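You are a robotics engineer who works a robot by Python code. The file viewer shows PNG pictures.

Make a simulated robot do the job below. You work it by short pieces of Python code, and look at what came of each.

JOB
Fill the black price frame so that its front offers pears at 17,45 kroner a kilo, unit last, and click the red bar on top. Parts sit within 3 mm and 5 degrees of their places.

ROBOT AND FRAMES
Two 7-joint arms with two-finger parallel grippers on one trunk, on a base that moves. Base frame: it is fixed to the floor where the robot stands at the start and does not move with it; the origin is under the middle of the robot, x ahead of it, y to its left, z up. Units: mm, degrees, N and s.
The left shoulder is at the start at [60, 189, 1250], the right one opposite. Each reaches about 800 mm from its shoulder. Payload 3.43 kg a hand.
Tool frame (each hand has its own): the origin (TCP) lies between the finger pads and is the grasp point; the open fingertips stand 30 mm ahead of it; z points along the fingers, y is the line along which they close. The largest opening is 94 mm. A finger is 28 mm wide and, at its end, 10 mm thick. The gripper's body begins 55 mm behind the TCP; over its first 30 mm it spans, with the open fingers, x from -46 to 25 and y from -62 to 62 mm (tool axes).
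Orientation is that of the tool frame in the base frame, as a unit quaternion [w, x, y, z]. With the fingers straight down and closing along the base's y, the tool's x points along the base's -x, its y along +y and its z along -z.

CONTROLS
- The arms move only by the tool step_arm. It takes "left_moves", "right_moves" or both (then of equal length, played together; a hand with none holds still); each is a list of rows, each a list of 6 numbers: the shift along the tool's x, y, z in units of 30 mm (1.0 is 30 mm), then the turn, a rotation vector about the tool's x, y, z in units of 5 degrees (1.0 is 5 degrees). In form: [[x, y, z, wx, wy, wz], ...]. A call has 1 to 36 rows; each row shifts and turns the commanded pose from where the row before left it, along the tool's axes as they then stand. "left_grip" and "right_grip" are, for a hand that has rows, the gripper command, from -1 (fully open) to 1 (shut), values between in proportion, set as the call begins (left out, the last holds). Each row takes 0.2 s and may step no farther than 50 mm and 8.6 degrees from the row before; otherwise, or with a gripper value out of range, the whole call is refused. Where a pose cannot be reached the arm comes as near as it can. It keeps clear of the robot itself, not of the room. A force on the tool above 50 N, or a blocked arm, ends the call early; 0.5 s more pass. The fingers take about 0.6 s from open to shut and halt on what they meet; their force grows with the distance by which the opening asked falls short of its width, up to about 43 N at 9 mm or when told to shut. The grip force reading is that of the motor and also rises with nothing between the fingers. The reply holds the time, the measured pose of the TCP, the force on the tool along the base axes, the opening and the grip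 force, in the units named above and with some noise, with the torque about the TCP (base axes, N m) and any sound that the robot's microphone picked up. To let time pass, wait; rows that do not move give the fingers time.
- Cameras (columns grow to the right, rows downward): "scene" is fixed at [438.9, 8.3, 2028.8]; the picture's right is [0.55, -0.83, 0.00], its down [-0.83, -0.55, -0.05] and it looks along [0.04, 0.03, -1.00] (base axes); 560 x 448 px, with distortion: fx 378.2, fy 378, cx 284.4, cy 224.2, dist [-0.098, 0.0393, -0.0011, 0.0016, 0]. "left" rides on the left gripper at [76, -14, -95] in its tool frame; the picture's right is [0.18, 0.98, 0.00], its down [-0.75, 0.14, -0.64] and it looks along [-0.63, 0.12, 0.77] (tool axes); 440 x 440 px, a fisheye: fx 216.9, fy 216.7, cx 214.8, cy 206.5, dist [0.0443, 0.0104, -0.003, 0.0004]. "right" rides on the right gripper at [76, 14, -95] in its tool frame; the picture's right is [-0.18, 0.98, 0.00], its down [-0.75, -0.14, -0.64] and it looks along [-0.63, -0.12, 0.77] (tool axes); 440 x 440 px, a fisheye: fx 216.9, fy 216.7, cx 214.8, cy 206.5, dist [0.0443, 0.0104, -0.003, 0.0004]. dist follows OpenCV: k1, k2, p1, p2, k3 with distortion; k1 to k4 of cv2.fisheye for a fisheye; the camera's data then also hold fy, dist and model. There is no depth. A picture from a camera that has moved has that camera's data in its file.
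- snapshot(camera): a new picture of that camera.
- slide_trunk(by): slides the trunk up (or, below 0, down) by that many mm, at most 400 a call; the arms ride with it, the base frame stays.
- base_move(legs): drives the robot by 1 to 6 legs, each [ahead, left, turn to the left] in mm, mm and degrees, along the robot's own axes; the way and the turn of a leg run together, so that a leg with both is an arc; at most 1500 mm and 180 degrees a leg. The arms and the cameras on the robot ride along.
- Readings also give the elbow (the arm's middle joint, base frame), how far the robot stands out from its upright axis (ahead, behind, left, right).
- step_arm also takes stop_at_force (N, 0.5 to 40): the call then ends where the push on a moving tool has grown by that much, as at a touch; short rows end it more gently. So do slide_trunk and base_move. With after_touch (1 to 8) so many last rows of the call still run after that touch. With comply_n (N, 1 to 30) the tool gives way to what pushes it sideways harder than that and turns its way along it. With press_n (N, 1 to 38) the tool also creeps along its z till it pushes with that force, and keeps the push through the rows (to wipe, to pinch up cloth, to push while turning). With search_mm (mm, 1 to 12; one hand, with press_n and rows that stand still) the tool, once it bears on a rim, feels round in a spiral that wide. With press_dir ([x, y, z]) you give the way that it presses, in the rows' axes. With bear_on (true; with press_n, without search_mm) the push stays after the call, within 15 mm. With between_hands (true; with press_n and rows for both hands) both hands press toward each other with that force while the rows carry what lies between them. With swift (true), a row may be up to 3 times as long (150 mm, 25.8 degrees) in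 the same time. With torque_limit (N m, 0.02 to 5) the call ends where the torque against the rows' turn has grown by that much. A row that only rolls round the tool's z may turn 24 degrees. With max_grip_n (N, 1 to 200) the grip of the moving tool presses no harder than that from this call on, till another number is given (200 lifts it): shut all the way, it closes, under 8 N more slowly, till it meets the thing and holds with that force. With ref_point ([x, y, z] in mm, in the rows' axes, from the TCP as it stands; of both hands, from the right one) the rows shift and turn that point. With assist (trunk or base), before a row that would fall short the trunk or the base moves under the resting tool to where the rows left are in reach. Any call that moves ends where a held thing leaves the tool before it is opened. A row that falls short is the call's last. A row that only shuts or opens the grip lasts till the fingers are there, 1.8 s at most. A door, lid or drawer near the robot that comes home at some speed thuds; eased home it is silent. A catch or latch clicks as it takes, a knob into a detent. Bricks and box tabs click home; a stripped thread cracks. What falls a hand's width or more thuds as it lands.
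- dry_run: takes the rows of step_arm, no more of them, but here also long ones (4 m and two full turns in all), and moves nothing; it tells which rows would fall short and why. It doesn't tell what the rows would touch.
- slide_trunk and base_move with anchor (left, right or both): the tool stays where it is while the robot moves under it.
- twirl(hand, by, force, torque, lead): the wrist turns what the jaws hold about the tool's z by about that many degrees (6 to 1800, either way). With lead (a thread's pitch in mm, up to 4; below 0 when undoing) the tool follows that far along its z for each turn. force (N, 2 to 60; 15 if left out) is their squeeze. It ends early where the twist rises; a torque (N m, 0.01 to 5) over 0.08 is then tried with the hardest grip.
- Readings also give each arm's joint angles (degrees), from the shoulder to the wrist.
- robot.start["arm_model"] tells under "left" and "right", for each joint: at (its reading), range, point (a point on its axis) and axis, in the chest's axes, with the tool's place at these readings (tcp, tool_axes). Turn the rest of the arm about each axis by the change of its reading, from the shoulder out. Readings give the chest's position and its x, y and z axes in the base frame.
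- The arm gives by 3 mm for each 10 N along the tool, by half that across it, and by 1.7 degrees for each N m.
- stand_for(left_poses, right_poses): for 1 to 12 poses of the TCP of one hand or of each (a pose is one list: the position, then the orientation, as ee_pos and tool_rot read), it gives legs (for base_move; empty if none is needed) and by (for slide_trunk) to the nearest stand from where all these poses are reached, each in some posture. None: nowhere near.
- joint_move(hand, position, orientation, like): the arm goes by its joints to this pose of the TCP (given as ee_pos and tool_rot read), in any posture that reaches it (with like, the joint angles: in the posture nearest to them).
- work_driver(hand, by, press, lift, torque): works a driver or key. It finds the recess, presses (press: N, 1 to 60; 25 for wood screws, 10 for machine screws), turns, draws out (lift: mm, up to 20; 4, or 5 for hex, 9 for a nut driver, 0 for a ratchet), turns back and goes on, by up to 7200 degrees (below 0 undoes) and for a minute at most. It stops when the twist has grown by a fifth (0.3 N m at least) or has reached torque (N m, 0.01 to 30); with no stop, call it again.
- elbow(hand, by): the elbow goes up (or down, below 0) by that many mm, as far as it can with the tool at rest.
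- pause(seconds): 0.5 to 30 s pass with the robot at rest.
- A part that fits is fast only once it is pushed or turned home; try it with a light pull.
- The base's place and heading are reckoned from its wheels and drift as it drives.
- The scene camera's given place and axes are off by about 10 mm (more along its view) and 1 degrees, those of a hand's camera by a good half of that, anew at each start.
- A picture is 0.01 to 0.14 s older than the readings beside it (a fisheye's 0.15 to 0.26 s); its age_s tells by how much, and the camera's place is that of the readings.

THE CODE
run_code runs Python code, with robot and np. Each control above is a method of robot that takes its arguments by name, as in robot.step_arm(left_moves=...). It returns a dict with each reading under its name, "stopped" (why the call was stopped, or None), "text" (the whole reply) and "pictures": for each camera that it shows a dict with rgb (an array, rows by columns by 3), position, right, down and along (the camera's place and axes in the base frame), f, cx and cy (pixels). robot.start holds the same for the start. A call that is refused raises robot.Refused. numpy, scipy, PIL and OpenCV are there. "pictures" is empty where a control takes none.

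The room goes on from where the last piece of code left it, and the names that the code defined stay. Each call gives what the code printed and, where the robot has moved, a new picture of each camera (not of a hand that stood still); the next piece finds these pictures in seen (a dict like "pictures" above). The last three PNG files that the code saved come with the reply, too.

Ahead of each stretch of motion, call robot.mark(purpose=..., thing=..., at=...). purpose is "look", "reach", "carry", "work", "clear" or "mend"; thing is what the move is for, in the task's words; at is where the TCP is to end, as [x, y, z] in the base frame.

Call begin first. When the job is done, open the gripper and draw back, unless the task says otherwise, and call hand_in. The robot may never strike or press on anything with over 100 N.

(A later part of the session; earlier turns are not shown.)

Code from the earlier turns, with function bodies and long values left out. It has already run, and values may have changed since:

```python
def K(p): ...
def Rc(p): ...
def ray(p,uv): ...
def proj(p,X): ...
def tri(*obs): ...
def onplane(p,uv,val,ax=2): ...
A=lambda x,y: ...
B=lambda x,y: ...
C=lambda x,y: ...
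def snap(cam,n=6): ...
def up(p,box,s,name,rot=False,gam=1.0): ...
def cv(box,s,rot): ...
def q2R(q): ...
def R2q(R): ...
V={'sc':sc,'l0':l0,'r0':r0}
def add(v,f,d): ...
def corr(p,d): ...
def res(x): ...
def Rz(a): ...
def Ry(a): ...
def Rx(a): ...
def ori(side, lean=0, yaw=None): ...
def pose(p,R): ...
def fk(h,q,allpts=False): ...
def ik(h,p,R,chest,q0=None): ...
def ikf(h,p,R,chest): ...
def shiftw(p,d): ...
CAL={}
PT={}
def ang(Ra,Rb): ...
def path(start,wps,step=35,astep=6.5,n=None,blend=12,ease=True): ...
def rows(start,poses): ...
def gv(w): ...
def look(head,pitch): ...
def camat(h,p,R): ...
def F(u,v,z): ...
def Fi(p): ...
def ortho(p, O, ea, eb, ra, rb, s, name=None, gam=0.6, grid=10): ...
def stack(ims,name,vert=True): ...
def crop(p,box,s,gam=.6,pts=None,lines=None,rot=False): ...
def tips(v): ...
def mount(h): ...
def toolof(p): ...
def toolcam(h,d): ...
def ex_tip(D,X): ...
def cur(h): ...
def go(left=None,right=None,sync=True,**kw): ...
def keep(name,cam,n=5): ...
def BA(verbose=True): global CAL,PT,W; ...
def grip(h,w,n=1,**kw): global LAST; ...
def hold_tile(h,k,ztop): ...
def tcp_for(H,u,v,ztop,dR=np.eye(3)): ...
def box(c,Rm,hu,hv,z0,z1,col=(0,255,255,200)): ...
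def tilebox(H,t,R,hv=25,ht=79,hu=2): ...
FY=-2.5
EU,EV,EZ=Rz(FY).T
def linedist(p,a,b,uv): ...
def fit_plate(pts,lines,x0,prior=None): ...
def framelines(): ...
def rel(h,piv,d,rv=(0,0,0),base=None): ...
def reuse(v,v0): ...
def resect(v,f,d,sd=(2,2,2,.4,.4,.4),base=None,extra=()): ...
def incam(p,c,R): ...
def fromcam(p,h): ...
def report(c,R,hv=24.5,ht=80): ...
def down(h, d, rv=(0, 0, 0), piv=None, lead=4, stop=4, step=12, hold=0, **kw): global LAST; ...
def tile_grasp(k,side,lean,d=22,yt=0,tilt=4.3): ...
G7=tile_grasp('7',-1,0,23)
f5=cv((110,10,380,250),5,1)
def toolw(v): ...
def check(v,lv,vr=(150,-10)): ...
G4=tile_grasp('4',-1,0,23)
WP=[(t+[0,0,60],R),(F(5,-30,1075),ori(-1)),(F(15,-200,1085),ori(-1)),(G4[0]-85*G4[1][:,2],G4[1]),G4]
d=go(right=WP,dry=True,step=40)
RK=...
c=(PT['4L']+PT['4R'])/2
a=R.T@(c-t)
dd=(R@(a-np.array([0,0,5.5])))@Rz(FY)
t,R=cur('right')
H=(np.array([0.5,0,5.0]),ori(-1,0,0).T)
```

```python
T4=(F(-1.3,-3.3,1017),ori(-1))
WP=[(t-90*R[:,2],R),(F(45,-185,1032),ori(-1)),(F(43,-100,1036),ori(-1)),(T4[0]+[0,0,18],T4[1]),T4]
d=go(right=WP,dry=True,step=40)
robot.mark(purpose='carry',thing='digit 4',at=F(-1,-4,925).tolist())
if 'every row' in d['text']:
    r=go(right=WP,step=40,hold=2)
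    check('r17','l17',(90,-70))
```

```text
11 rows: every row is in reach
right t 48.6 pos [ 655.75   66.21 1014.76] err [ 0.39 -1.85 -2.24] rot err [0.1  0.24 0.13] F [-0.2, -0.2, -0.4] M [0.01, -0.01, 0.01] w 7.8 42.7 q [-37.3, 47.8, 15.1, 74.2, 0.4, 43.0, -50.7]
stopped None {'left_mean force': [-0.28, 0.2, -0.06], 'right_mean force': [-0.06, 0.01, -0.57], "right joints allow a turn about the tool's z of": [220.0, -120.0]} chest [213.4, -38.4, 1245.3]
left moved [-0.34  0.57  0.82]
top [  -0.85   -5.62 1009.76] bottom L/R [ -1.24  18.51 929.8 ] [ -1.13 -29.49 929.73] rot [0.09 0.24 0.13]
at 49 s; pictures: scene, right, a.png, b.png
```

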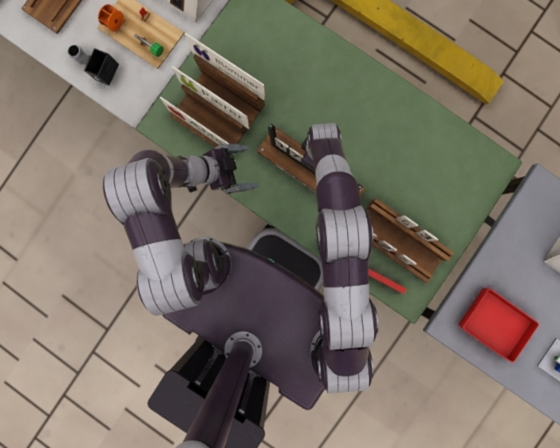

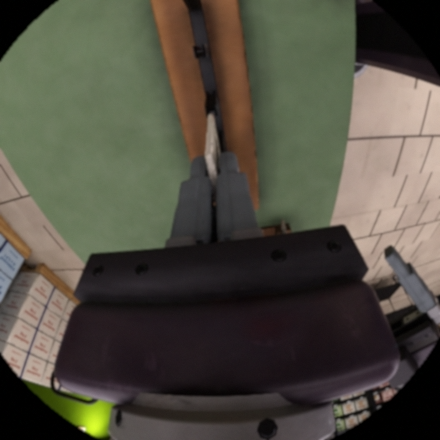

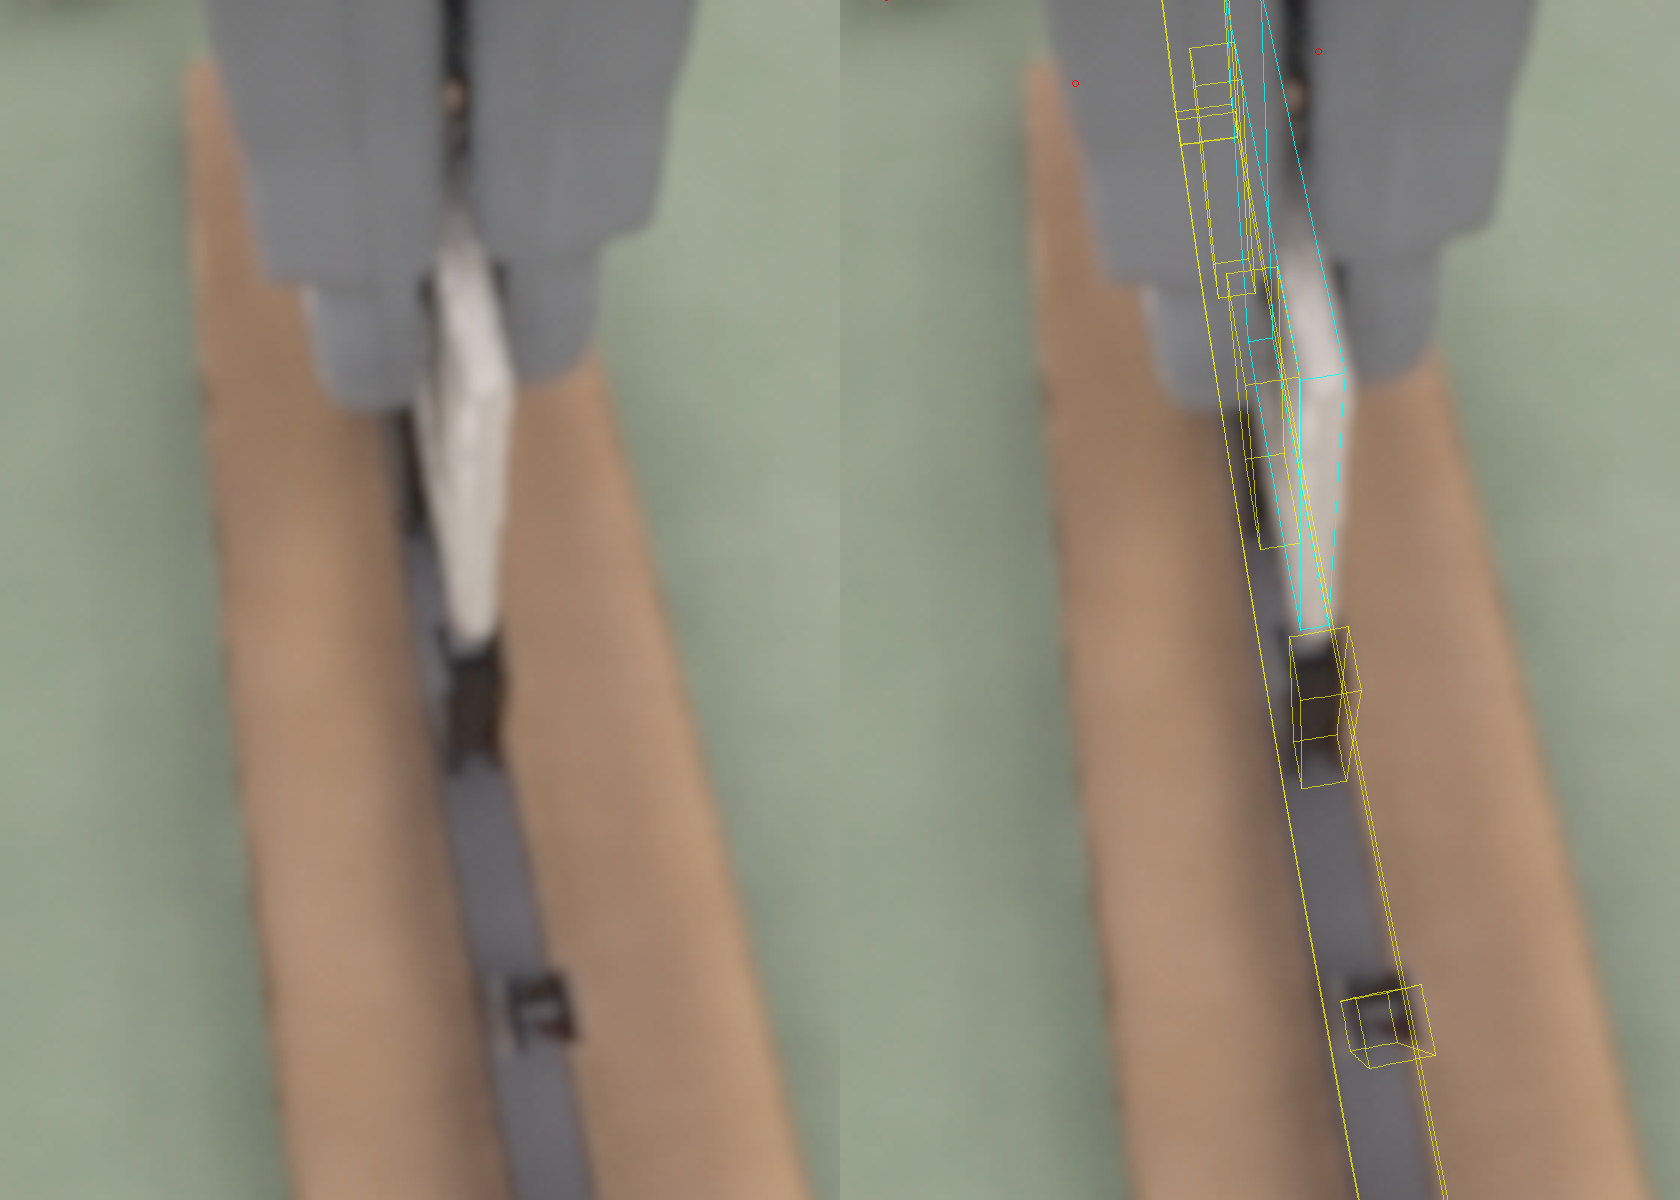

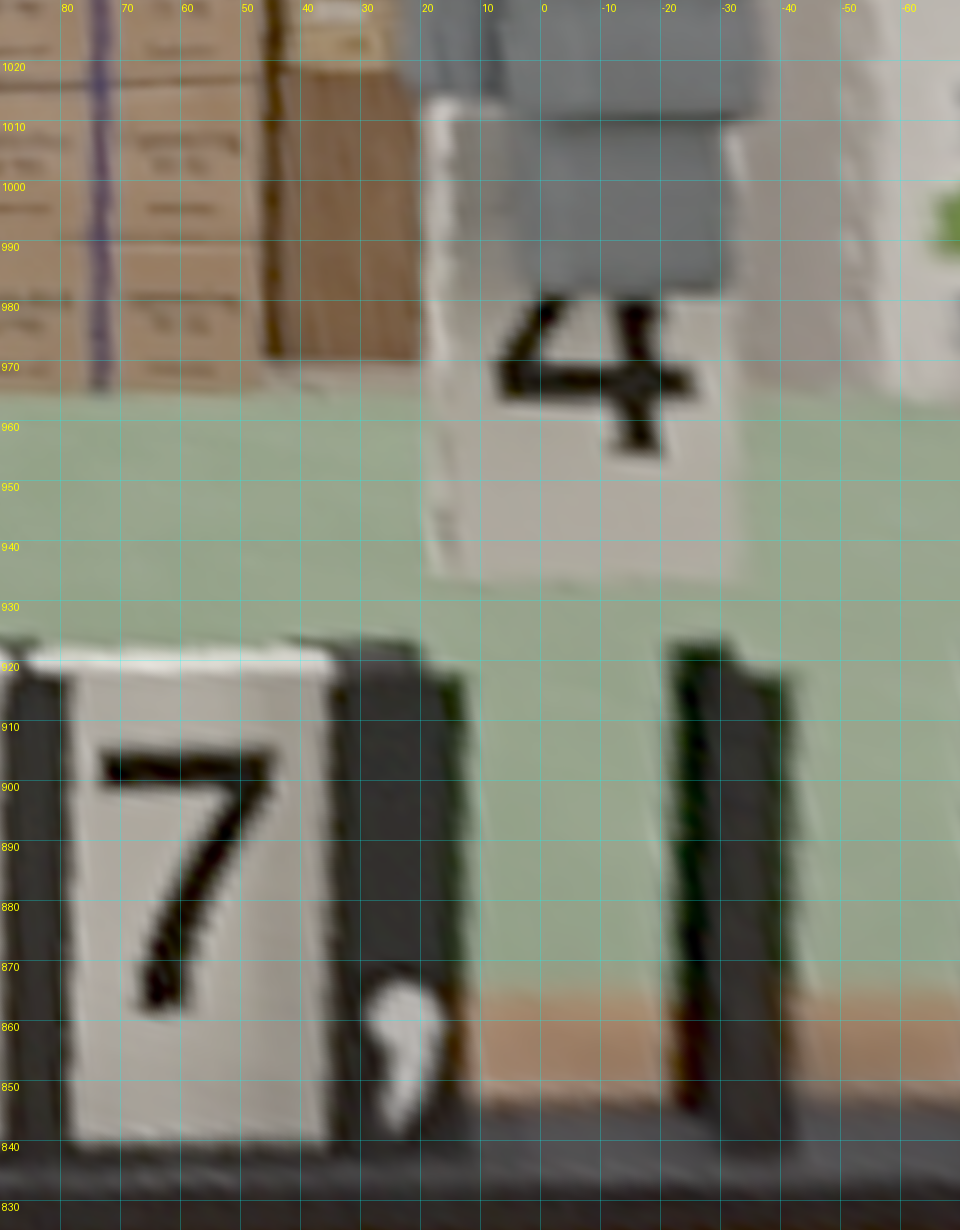

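```python
r=down('right',[0.3,3.2,-93],lead=6,stop=7)
check('r18','l18',(90,-70))
```

```text
t 52.6 moved [  1.42   3.54 -75.37] err [ 1.12  0.34 17.63] tcp [  0.59  -1.59 939.39] F [-1.9, -2.4, -1.1] M [-0.04, 0.03, 0.01] w 7.8 stopped stopped in row 9 (right hand): the force on the tool changed by as much as was asked; the commanded pose now lies on the row's line, as far along as the tool got {'stopped in row 9 (right hand)': "the force on the tool changed by as much as was asked; the commanded pose now lies on the row's line, as far along as the tool got"}
left moved [-0.23  0.58  0.91]
top [  0.55  -2.09 934.39] bottom L/R [ -0.29  21.83 854.37] [ -0.2  -26.17 854.42] rot [-0.05  0.57  0.11]
at 53 s; pictures: scene, right, a.png, b.png
```

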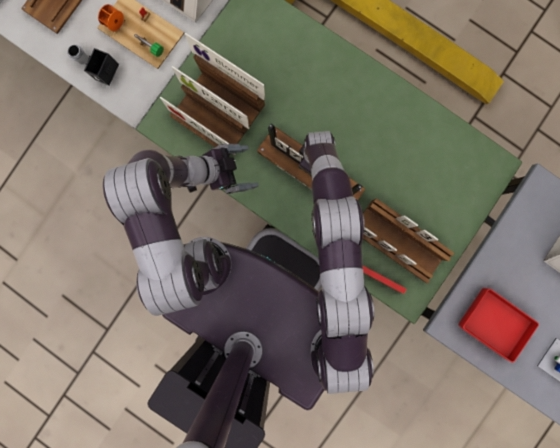

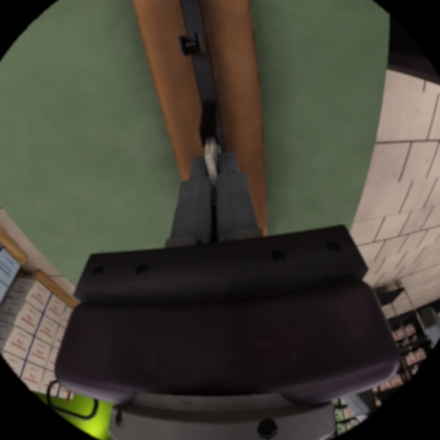

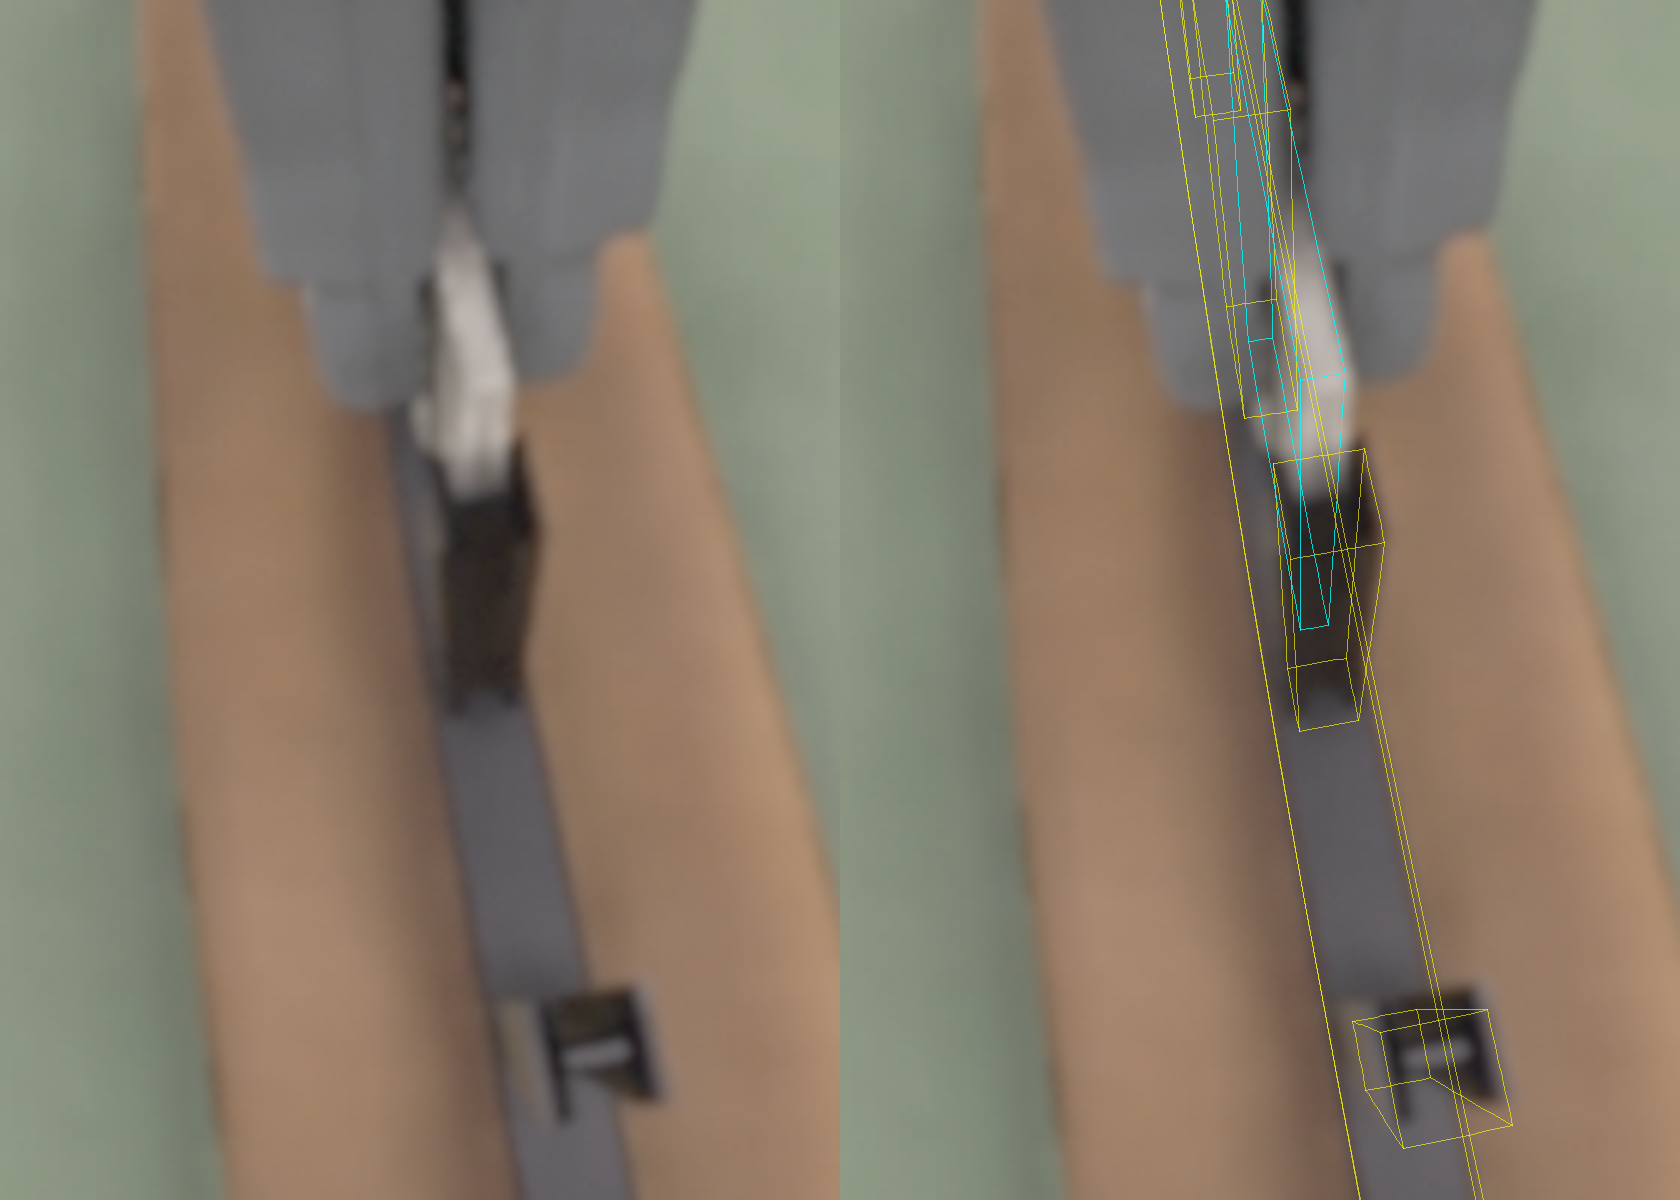

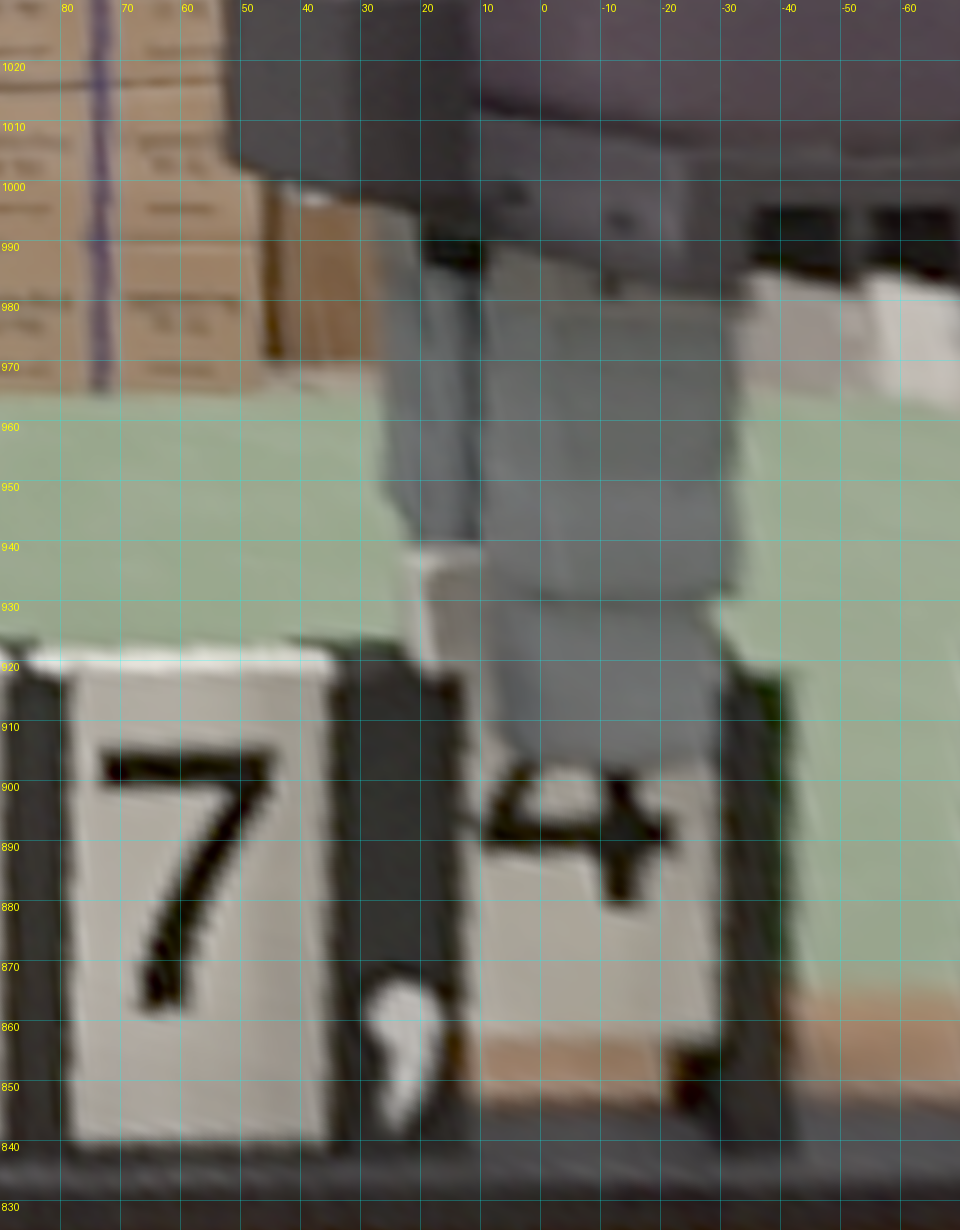

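```python
r=down('right',[-1.0,-1.0,-17.5],lead=3,stop=8,step=8)
if Fi(cur('right')[0])[2]<926:
    robot.mark(purpose='clear',thing='digit 4',at=F(0,-3,990).tolist())
    grip('right',34)
    t,R=cur('right')
    G5=tile_grasp('5',-1,-14,23,-3); print(Fi(G5[0]))
    G5a=(G5[0]+Rz(FY)@np.array([0,0.5,-3.5]),G5[1])
    robot.mark(purpose='reach',thing='digit 5',at=G5[0].tolist())
    WP=[(t+[0,0,60],R),(F(-45,-70,1040),ori(-1,-4)),(F(-55,-225,1040),ori(-1,-12)),(G5a[0]+Rz(FY)@np.array([6,0,80]),G5[1]),G5a]
    d=go(right=WP,dry=True,step=40)
    if 'every row' in d['text']:
        r=go(right=WP,step=40,hold=1)
        p=keep('r19','right'); q=keep('l19','left')
        crop(p,(110,10,380,250),5,.8,pts=RK+tips('r19'),rot=True).save('a.png')
        ortho(q,F(0,0,0),EV,EZ,(170,-100),(950,820),5,'b.png',.5)
```

```text
t 53.8 moved [ -0.98   0.97 -16.39] err [0.02 1.97 1.11] tcp [ -0.38  -0.62 923.  ] F [-1.2, -2.6, 1.1] M [0.02, -0.01, -0.02] w 7.8 stopped None {}
t 54.3 w 34.0 0.0 F [0.1, 1.1, 0.0] M [-0.01, -0.02, -0.04] None {'left_mean force': [-0.08, 0.02, 0.17], 'right_mean force': [-0.3, -1.03, 0.71]}
[ -62.94 -253.66  893.74]
13 rows: every row is in reach
right t 57.3 pos [ 582.62 -180.64  893.76] err [-0.26 -1.76  3.52] rot err [ 0.15 -0.12 -0.13] F [-0.3, 0.1, 0.0] M [0.03, 0.0, 0.0] w 34.0 0.1 q [-16.6, 42.0, 38.7, 91.1, -35.8, 20.2, -36.5]
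stopped None {"right joints allow a turn about the tool's z of": [220.0, -150.0]} chest [214.8, -39.4, 1245.7]
at 57 s; pictures: scene, right, a.png, b.png
```

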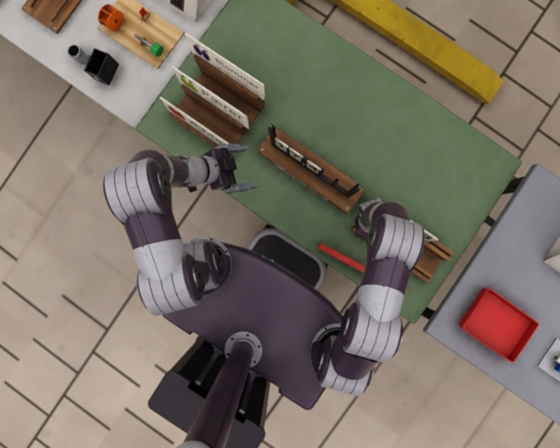

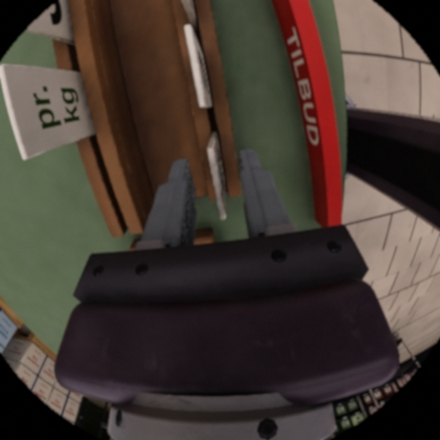

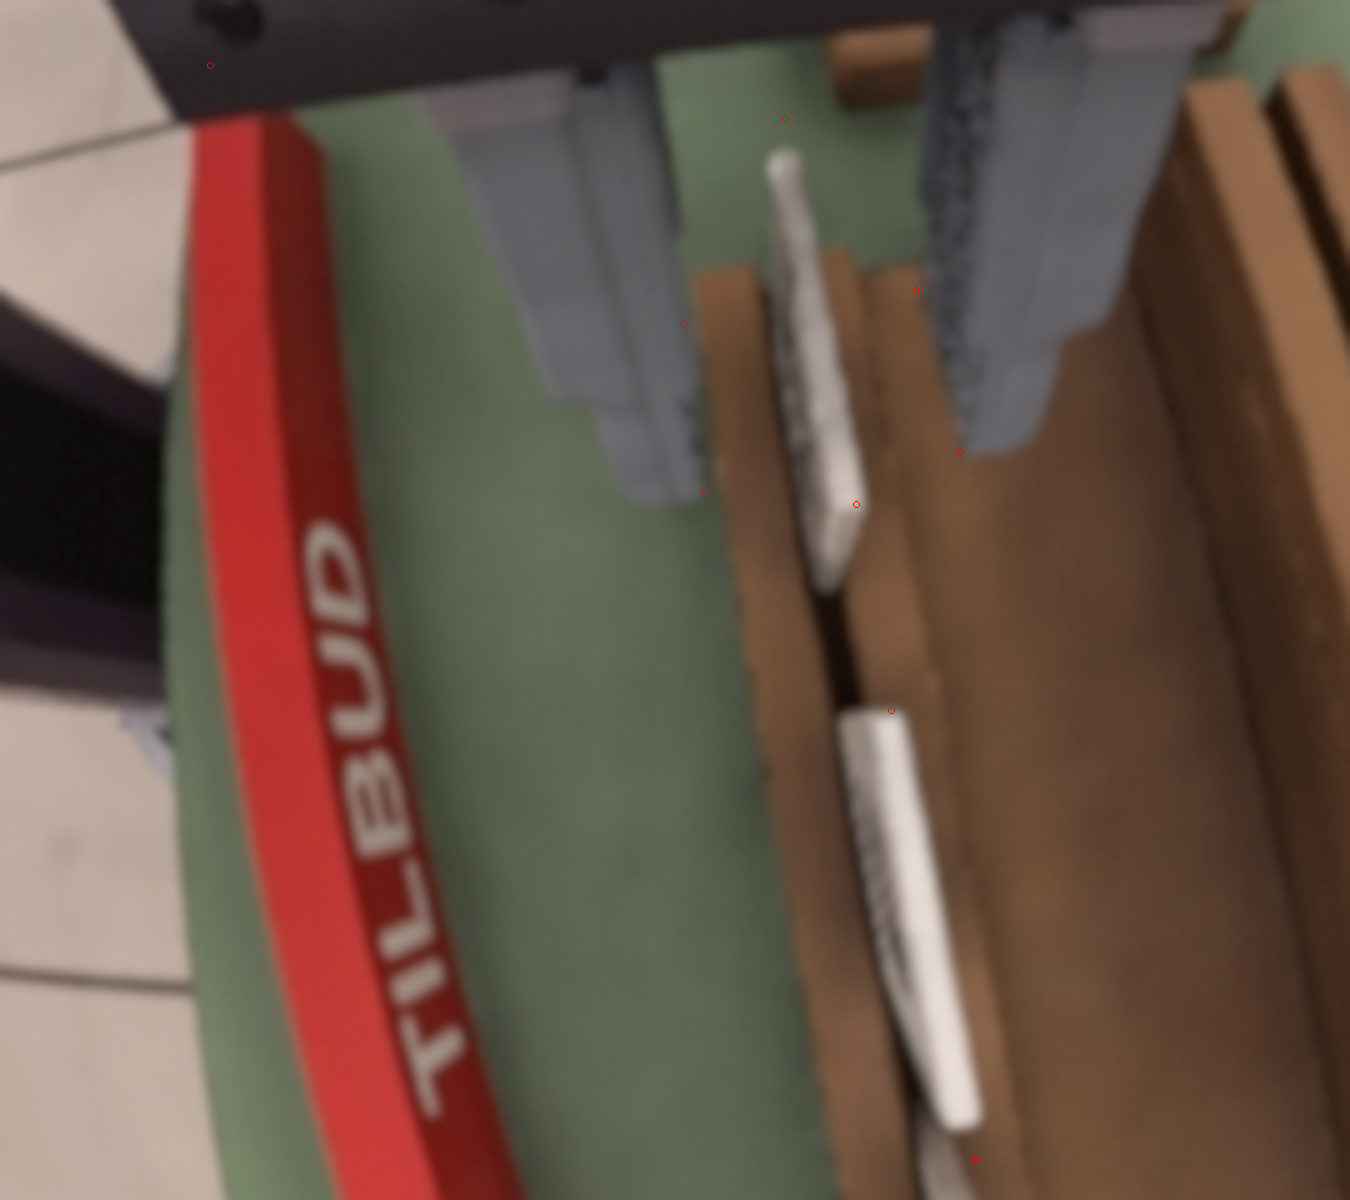

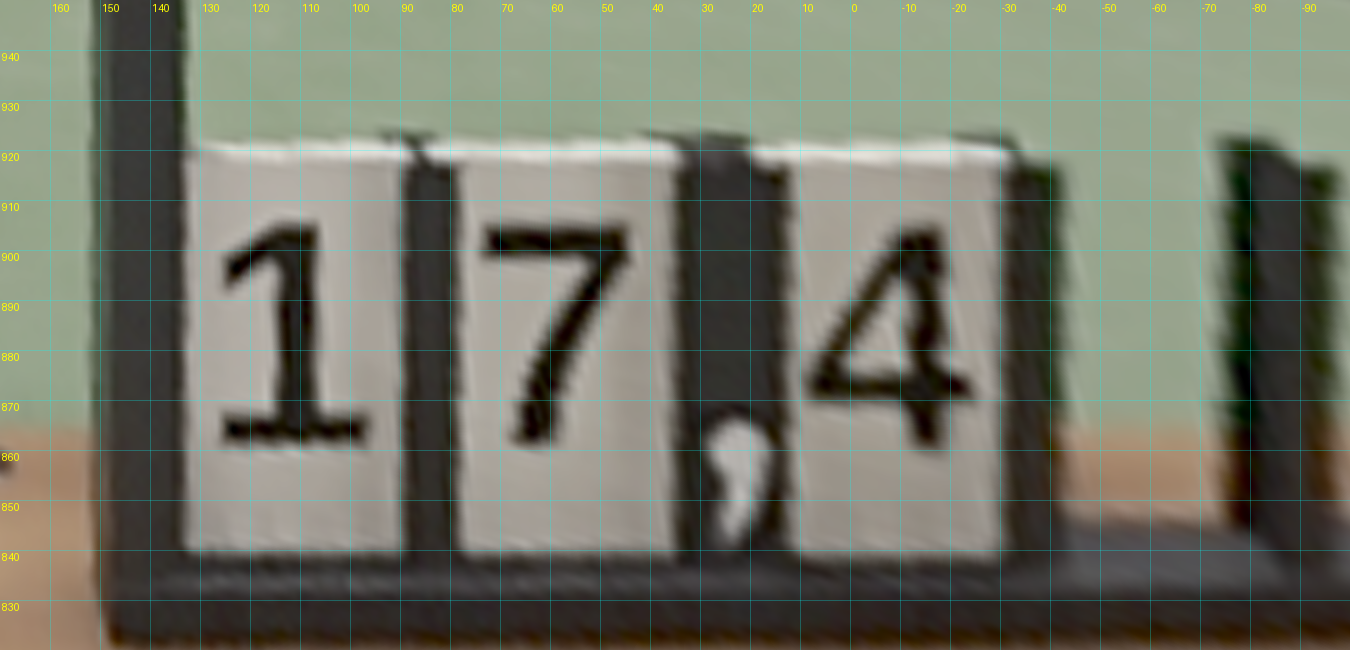

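```python
r=down('right',[0,1.5,-2],lead=0,stop=0,right_grip=1.0,hold=3)
p=keep('r20','right'); t,R=cur('right')
Rl=ori(-1,-14,0); H=(Rl.T@(np.array([0,3,23.])+29.5*Rl[:,2]),Rl.T); print(H[0])
crop(p,(110,10,380,250),5,.8,pts=RK,rot=True).save('a.png')
stack([crop(p,(185,90,245,220),9,.7,rot=True),crop(p,(185,90,245,220),9,.7,rot=True,lines=tilebox(H,t,R,24,80))],'b.png',False)
crop(p,(0,0,160,200),5,.8,pts=RK,rot=True).save('c.png')
```

```text
t 58.2 moved [ 0.75  2.57 -2.01] err [ 0.75  1.07 -0.01] tcp [ -62.37 -252.36  891.74] F [-0.2, -0.7, 3.2] M [0.0, -0.02, 0.0] w 6.9 stopped None {'left_mean force': [0.16, 0.21, 0.11], 'right_mean force': [0.01, -1.36, 3.5]}
[2.65 0.   6.46]
at 58 s; pictures: scene, right, a.png, b.png, c.png
```

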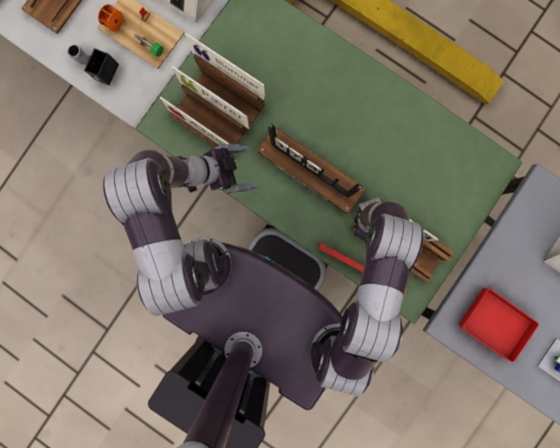

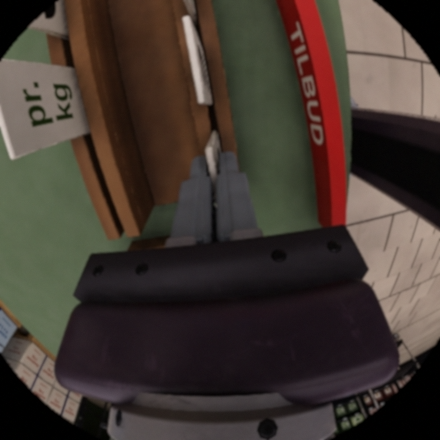

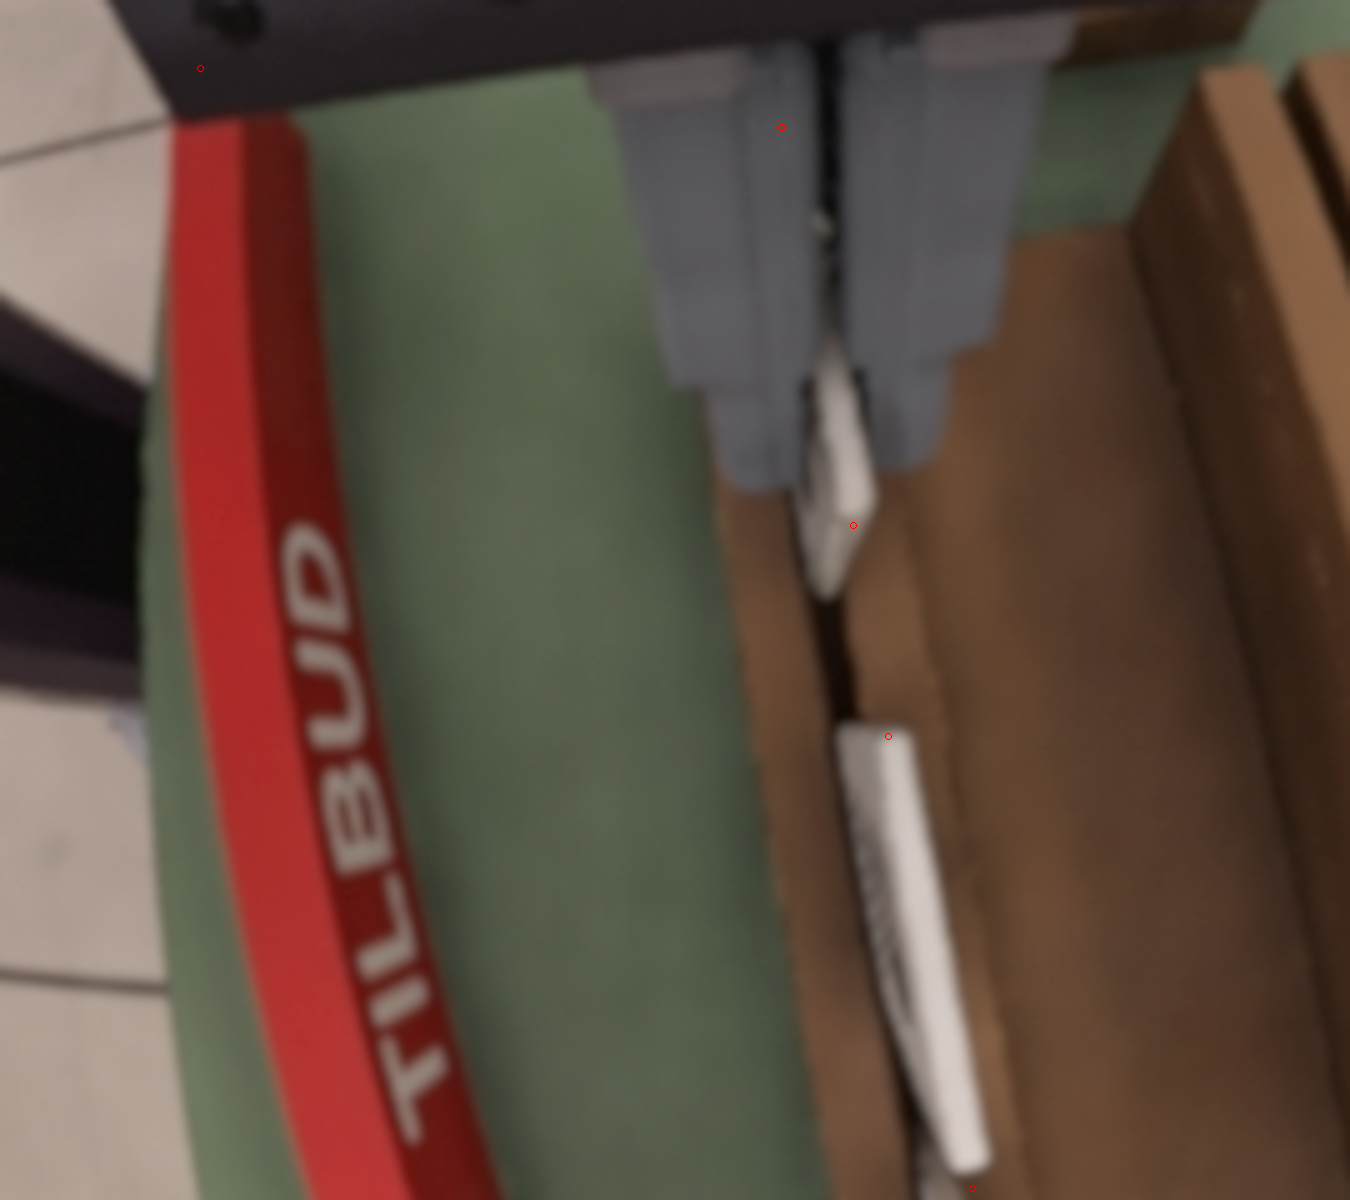

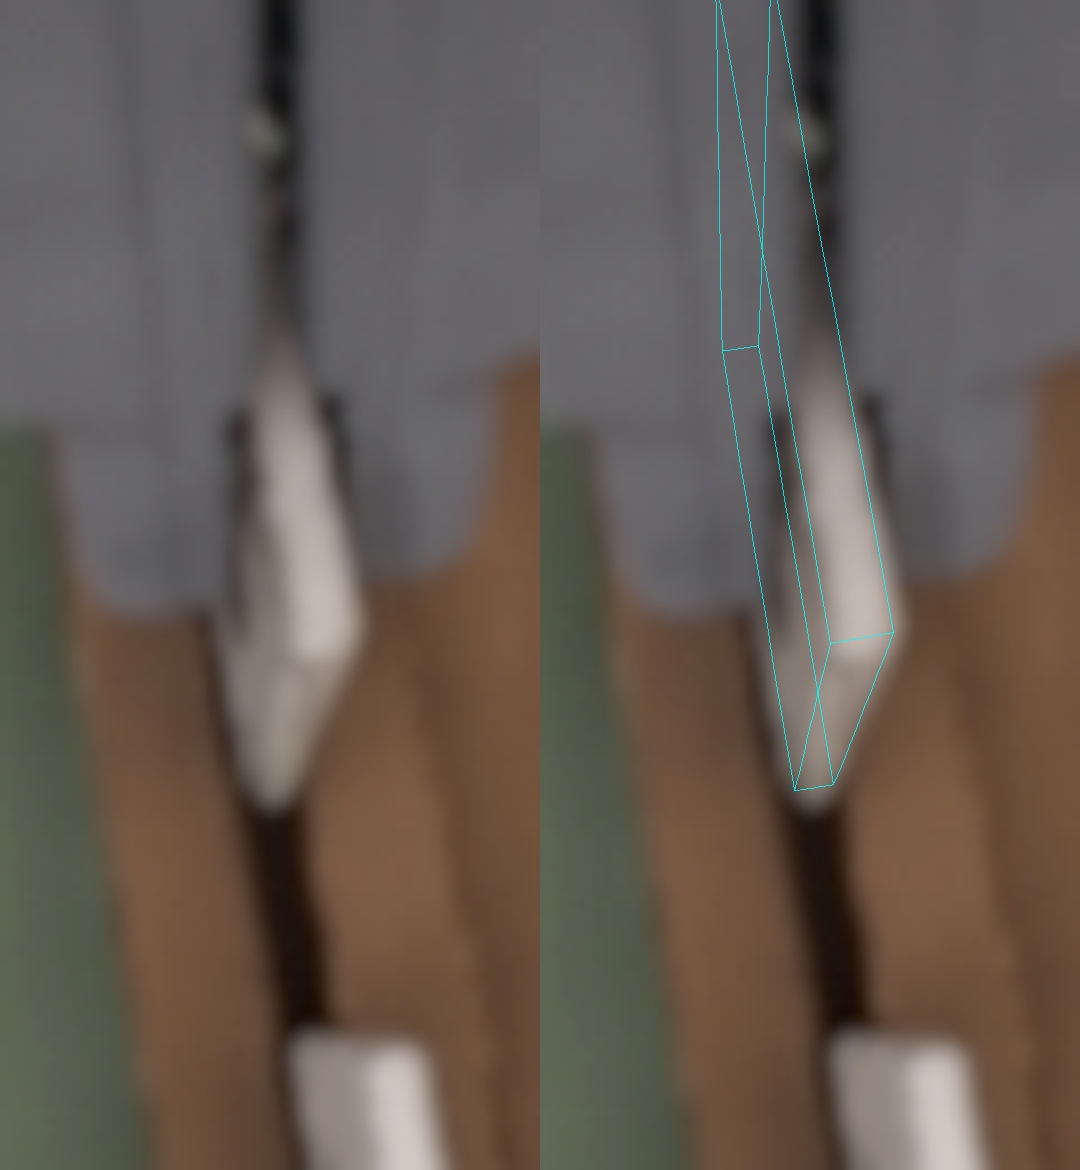

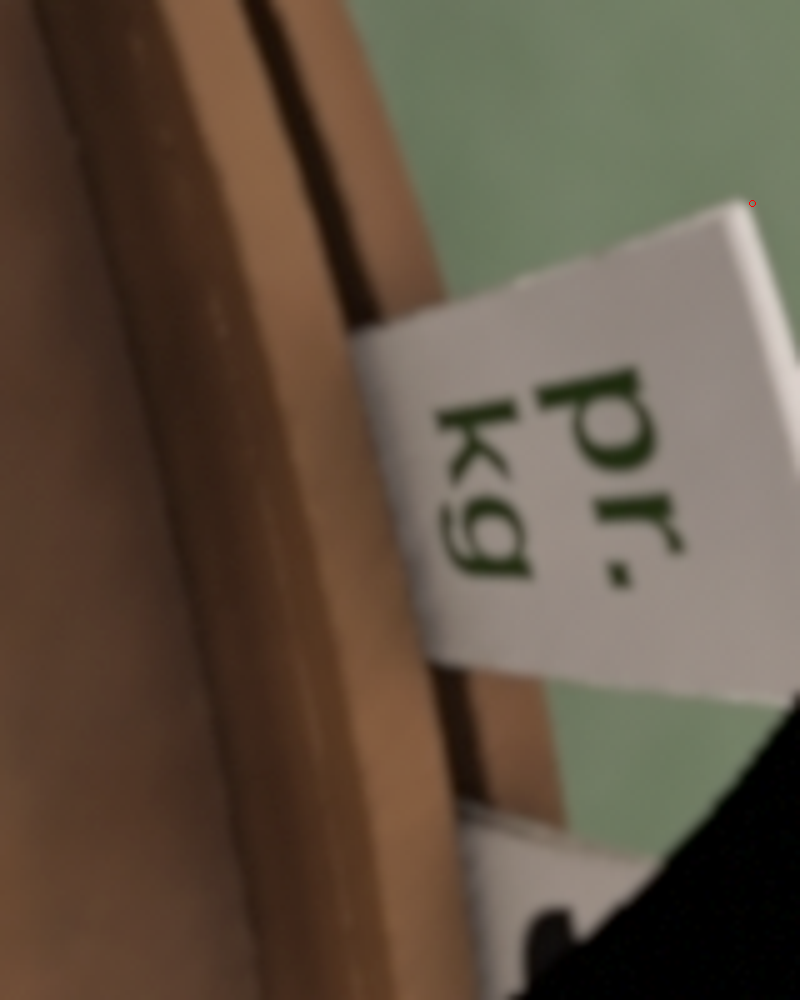

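```python
T5=tcp_for(H,-1.2,-55.5,1011)
up_=Rz(FY)@Ry(4.3)@EZ
WP=[(t+120*up_,R),(F(-52,-140,1030),T5[1]),(F(-38,-75,1036),T5[1]),(T5[0]+[0,0,15],T5[1]),T5]
d=go(right=WP,dry=True,step=40)
robot.mark(purpose='carry',thing='digit 5',at=tcp_for(H,-1,-57,919)[0].tolist())
if 'every row' in d['text']:
    r=go(right=WP,step=40,hold=2)
    check('r21','l21',(40,-120))
```

```text
10 rows: every row is in reach
right t 60.9 pos [ 652.73   20.7  1013.75] err [-0.64  0.67 -2.87] rot err [ 0.01 -0.24 -0.17] F [-1.0, 0.4, 0.3] M [-0.03, -0.02, 0.0] w 6.9 43.0 q [-38.0, 48.1, 16.5, 72.9, -13.6, 52.2, -40.2]
stopped None {'left_mean force': [0.08, 0.14, 0.01], 'right_mean force': [0.16, 0.26, -0.15], "right joints allow a turn about the tool's z of": [210.0, -130.0]} chest [214.4, -38.4, 1245.1]
left moved [-0.23  0.68  0.82]
top [  -1.85  -54.86 1008.13] bottom L/R [ -1.45 -30.83 928.14] [ -1.59 -78.83 928.12] rot [ 0.02 -0.24 -0.17]
at 61 s; pictures: scene, right, a.png, b.png
```

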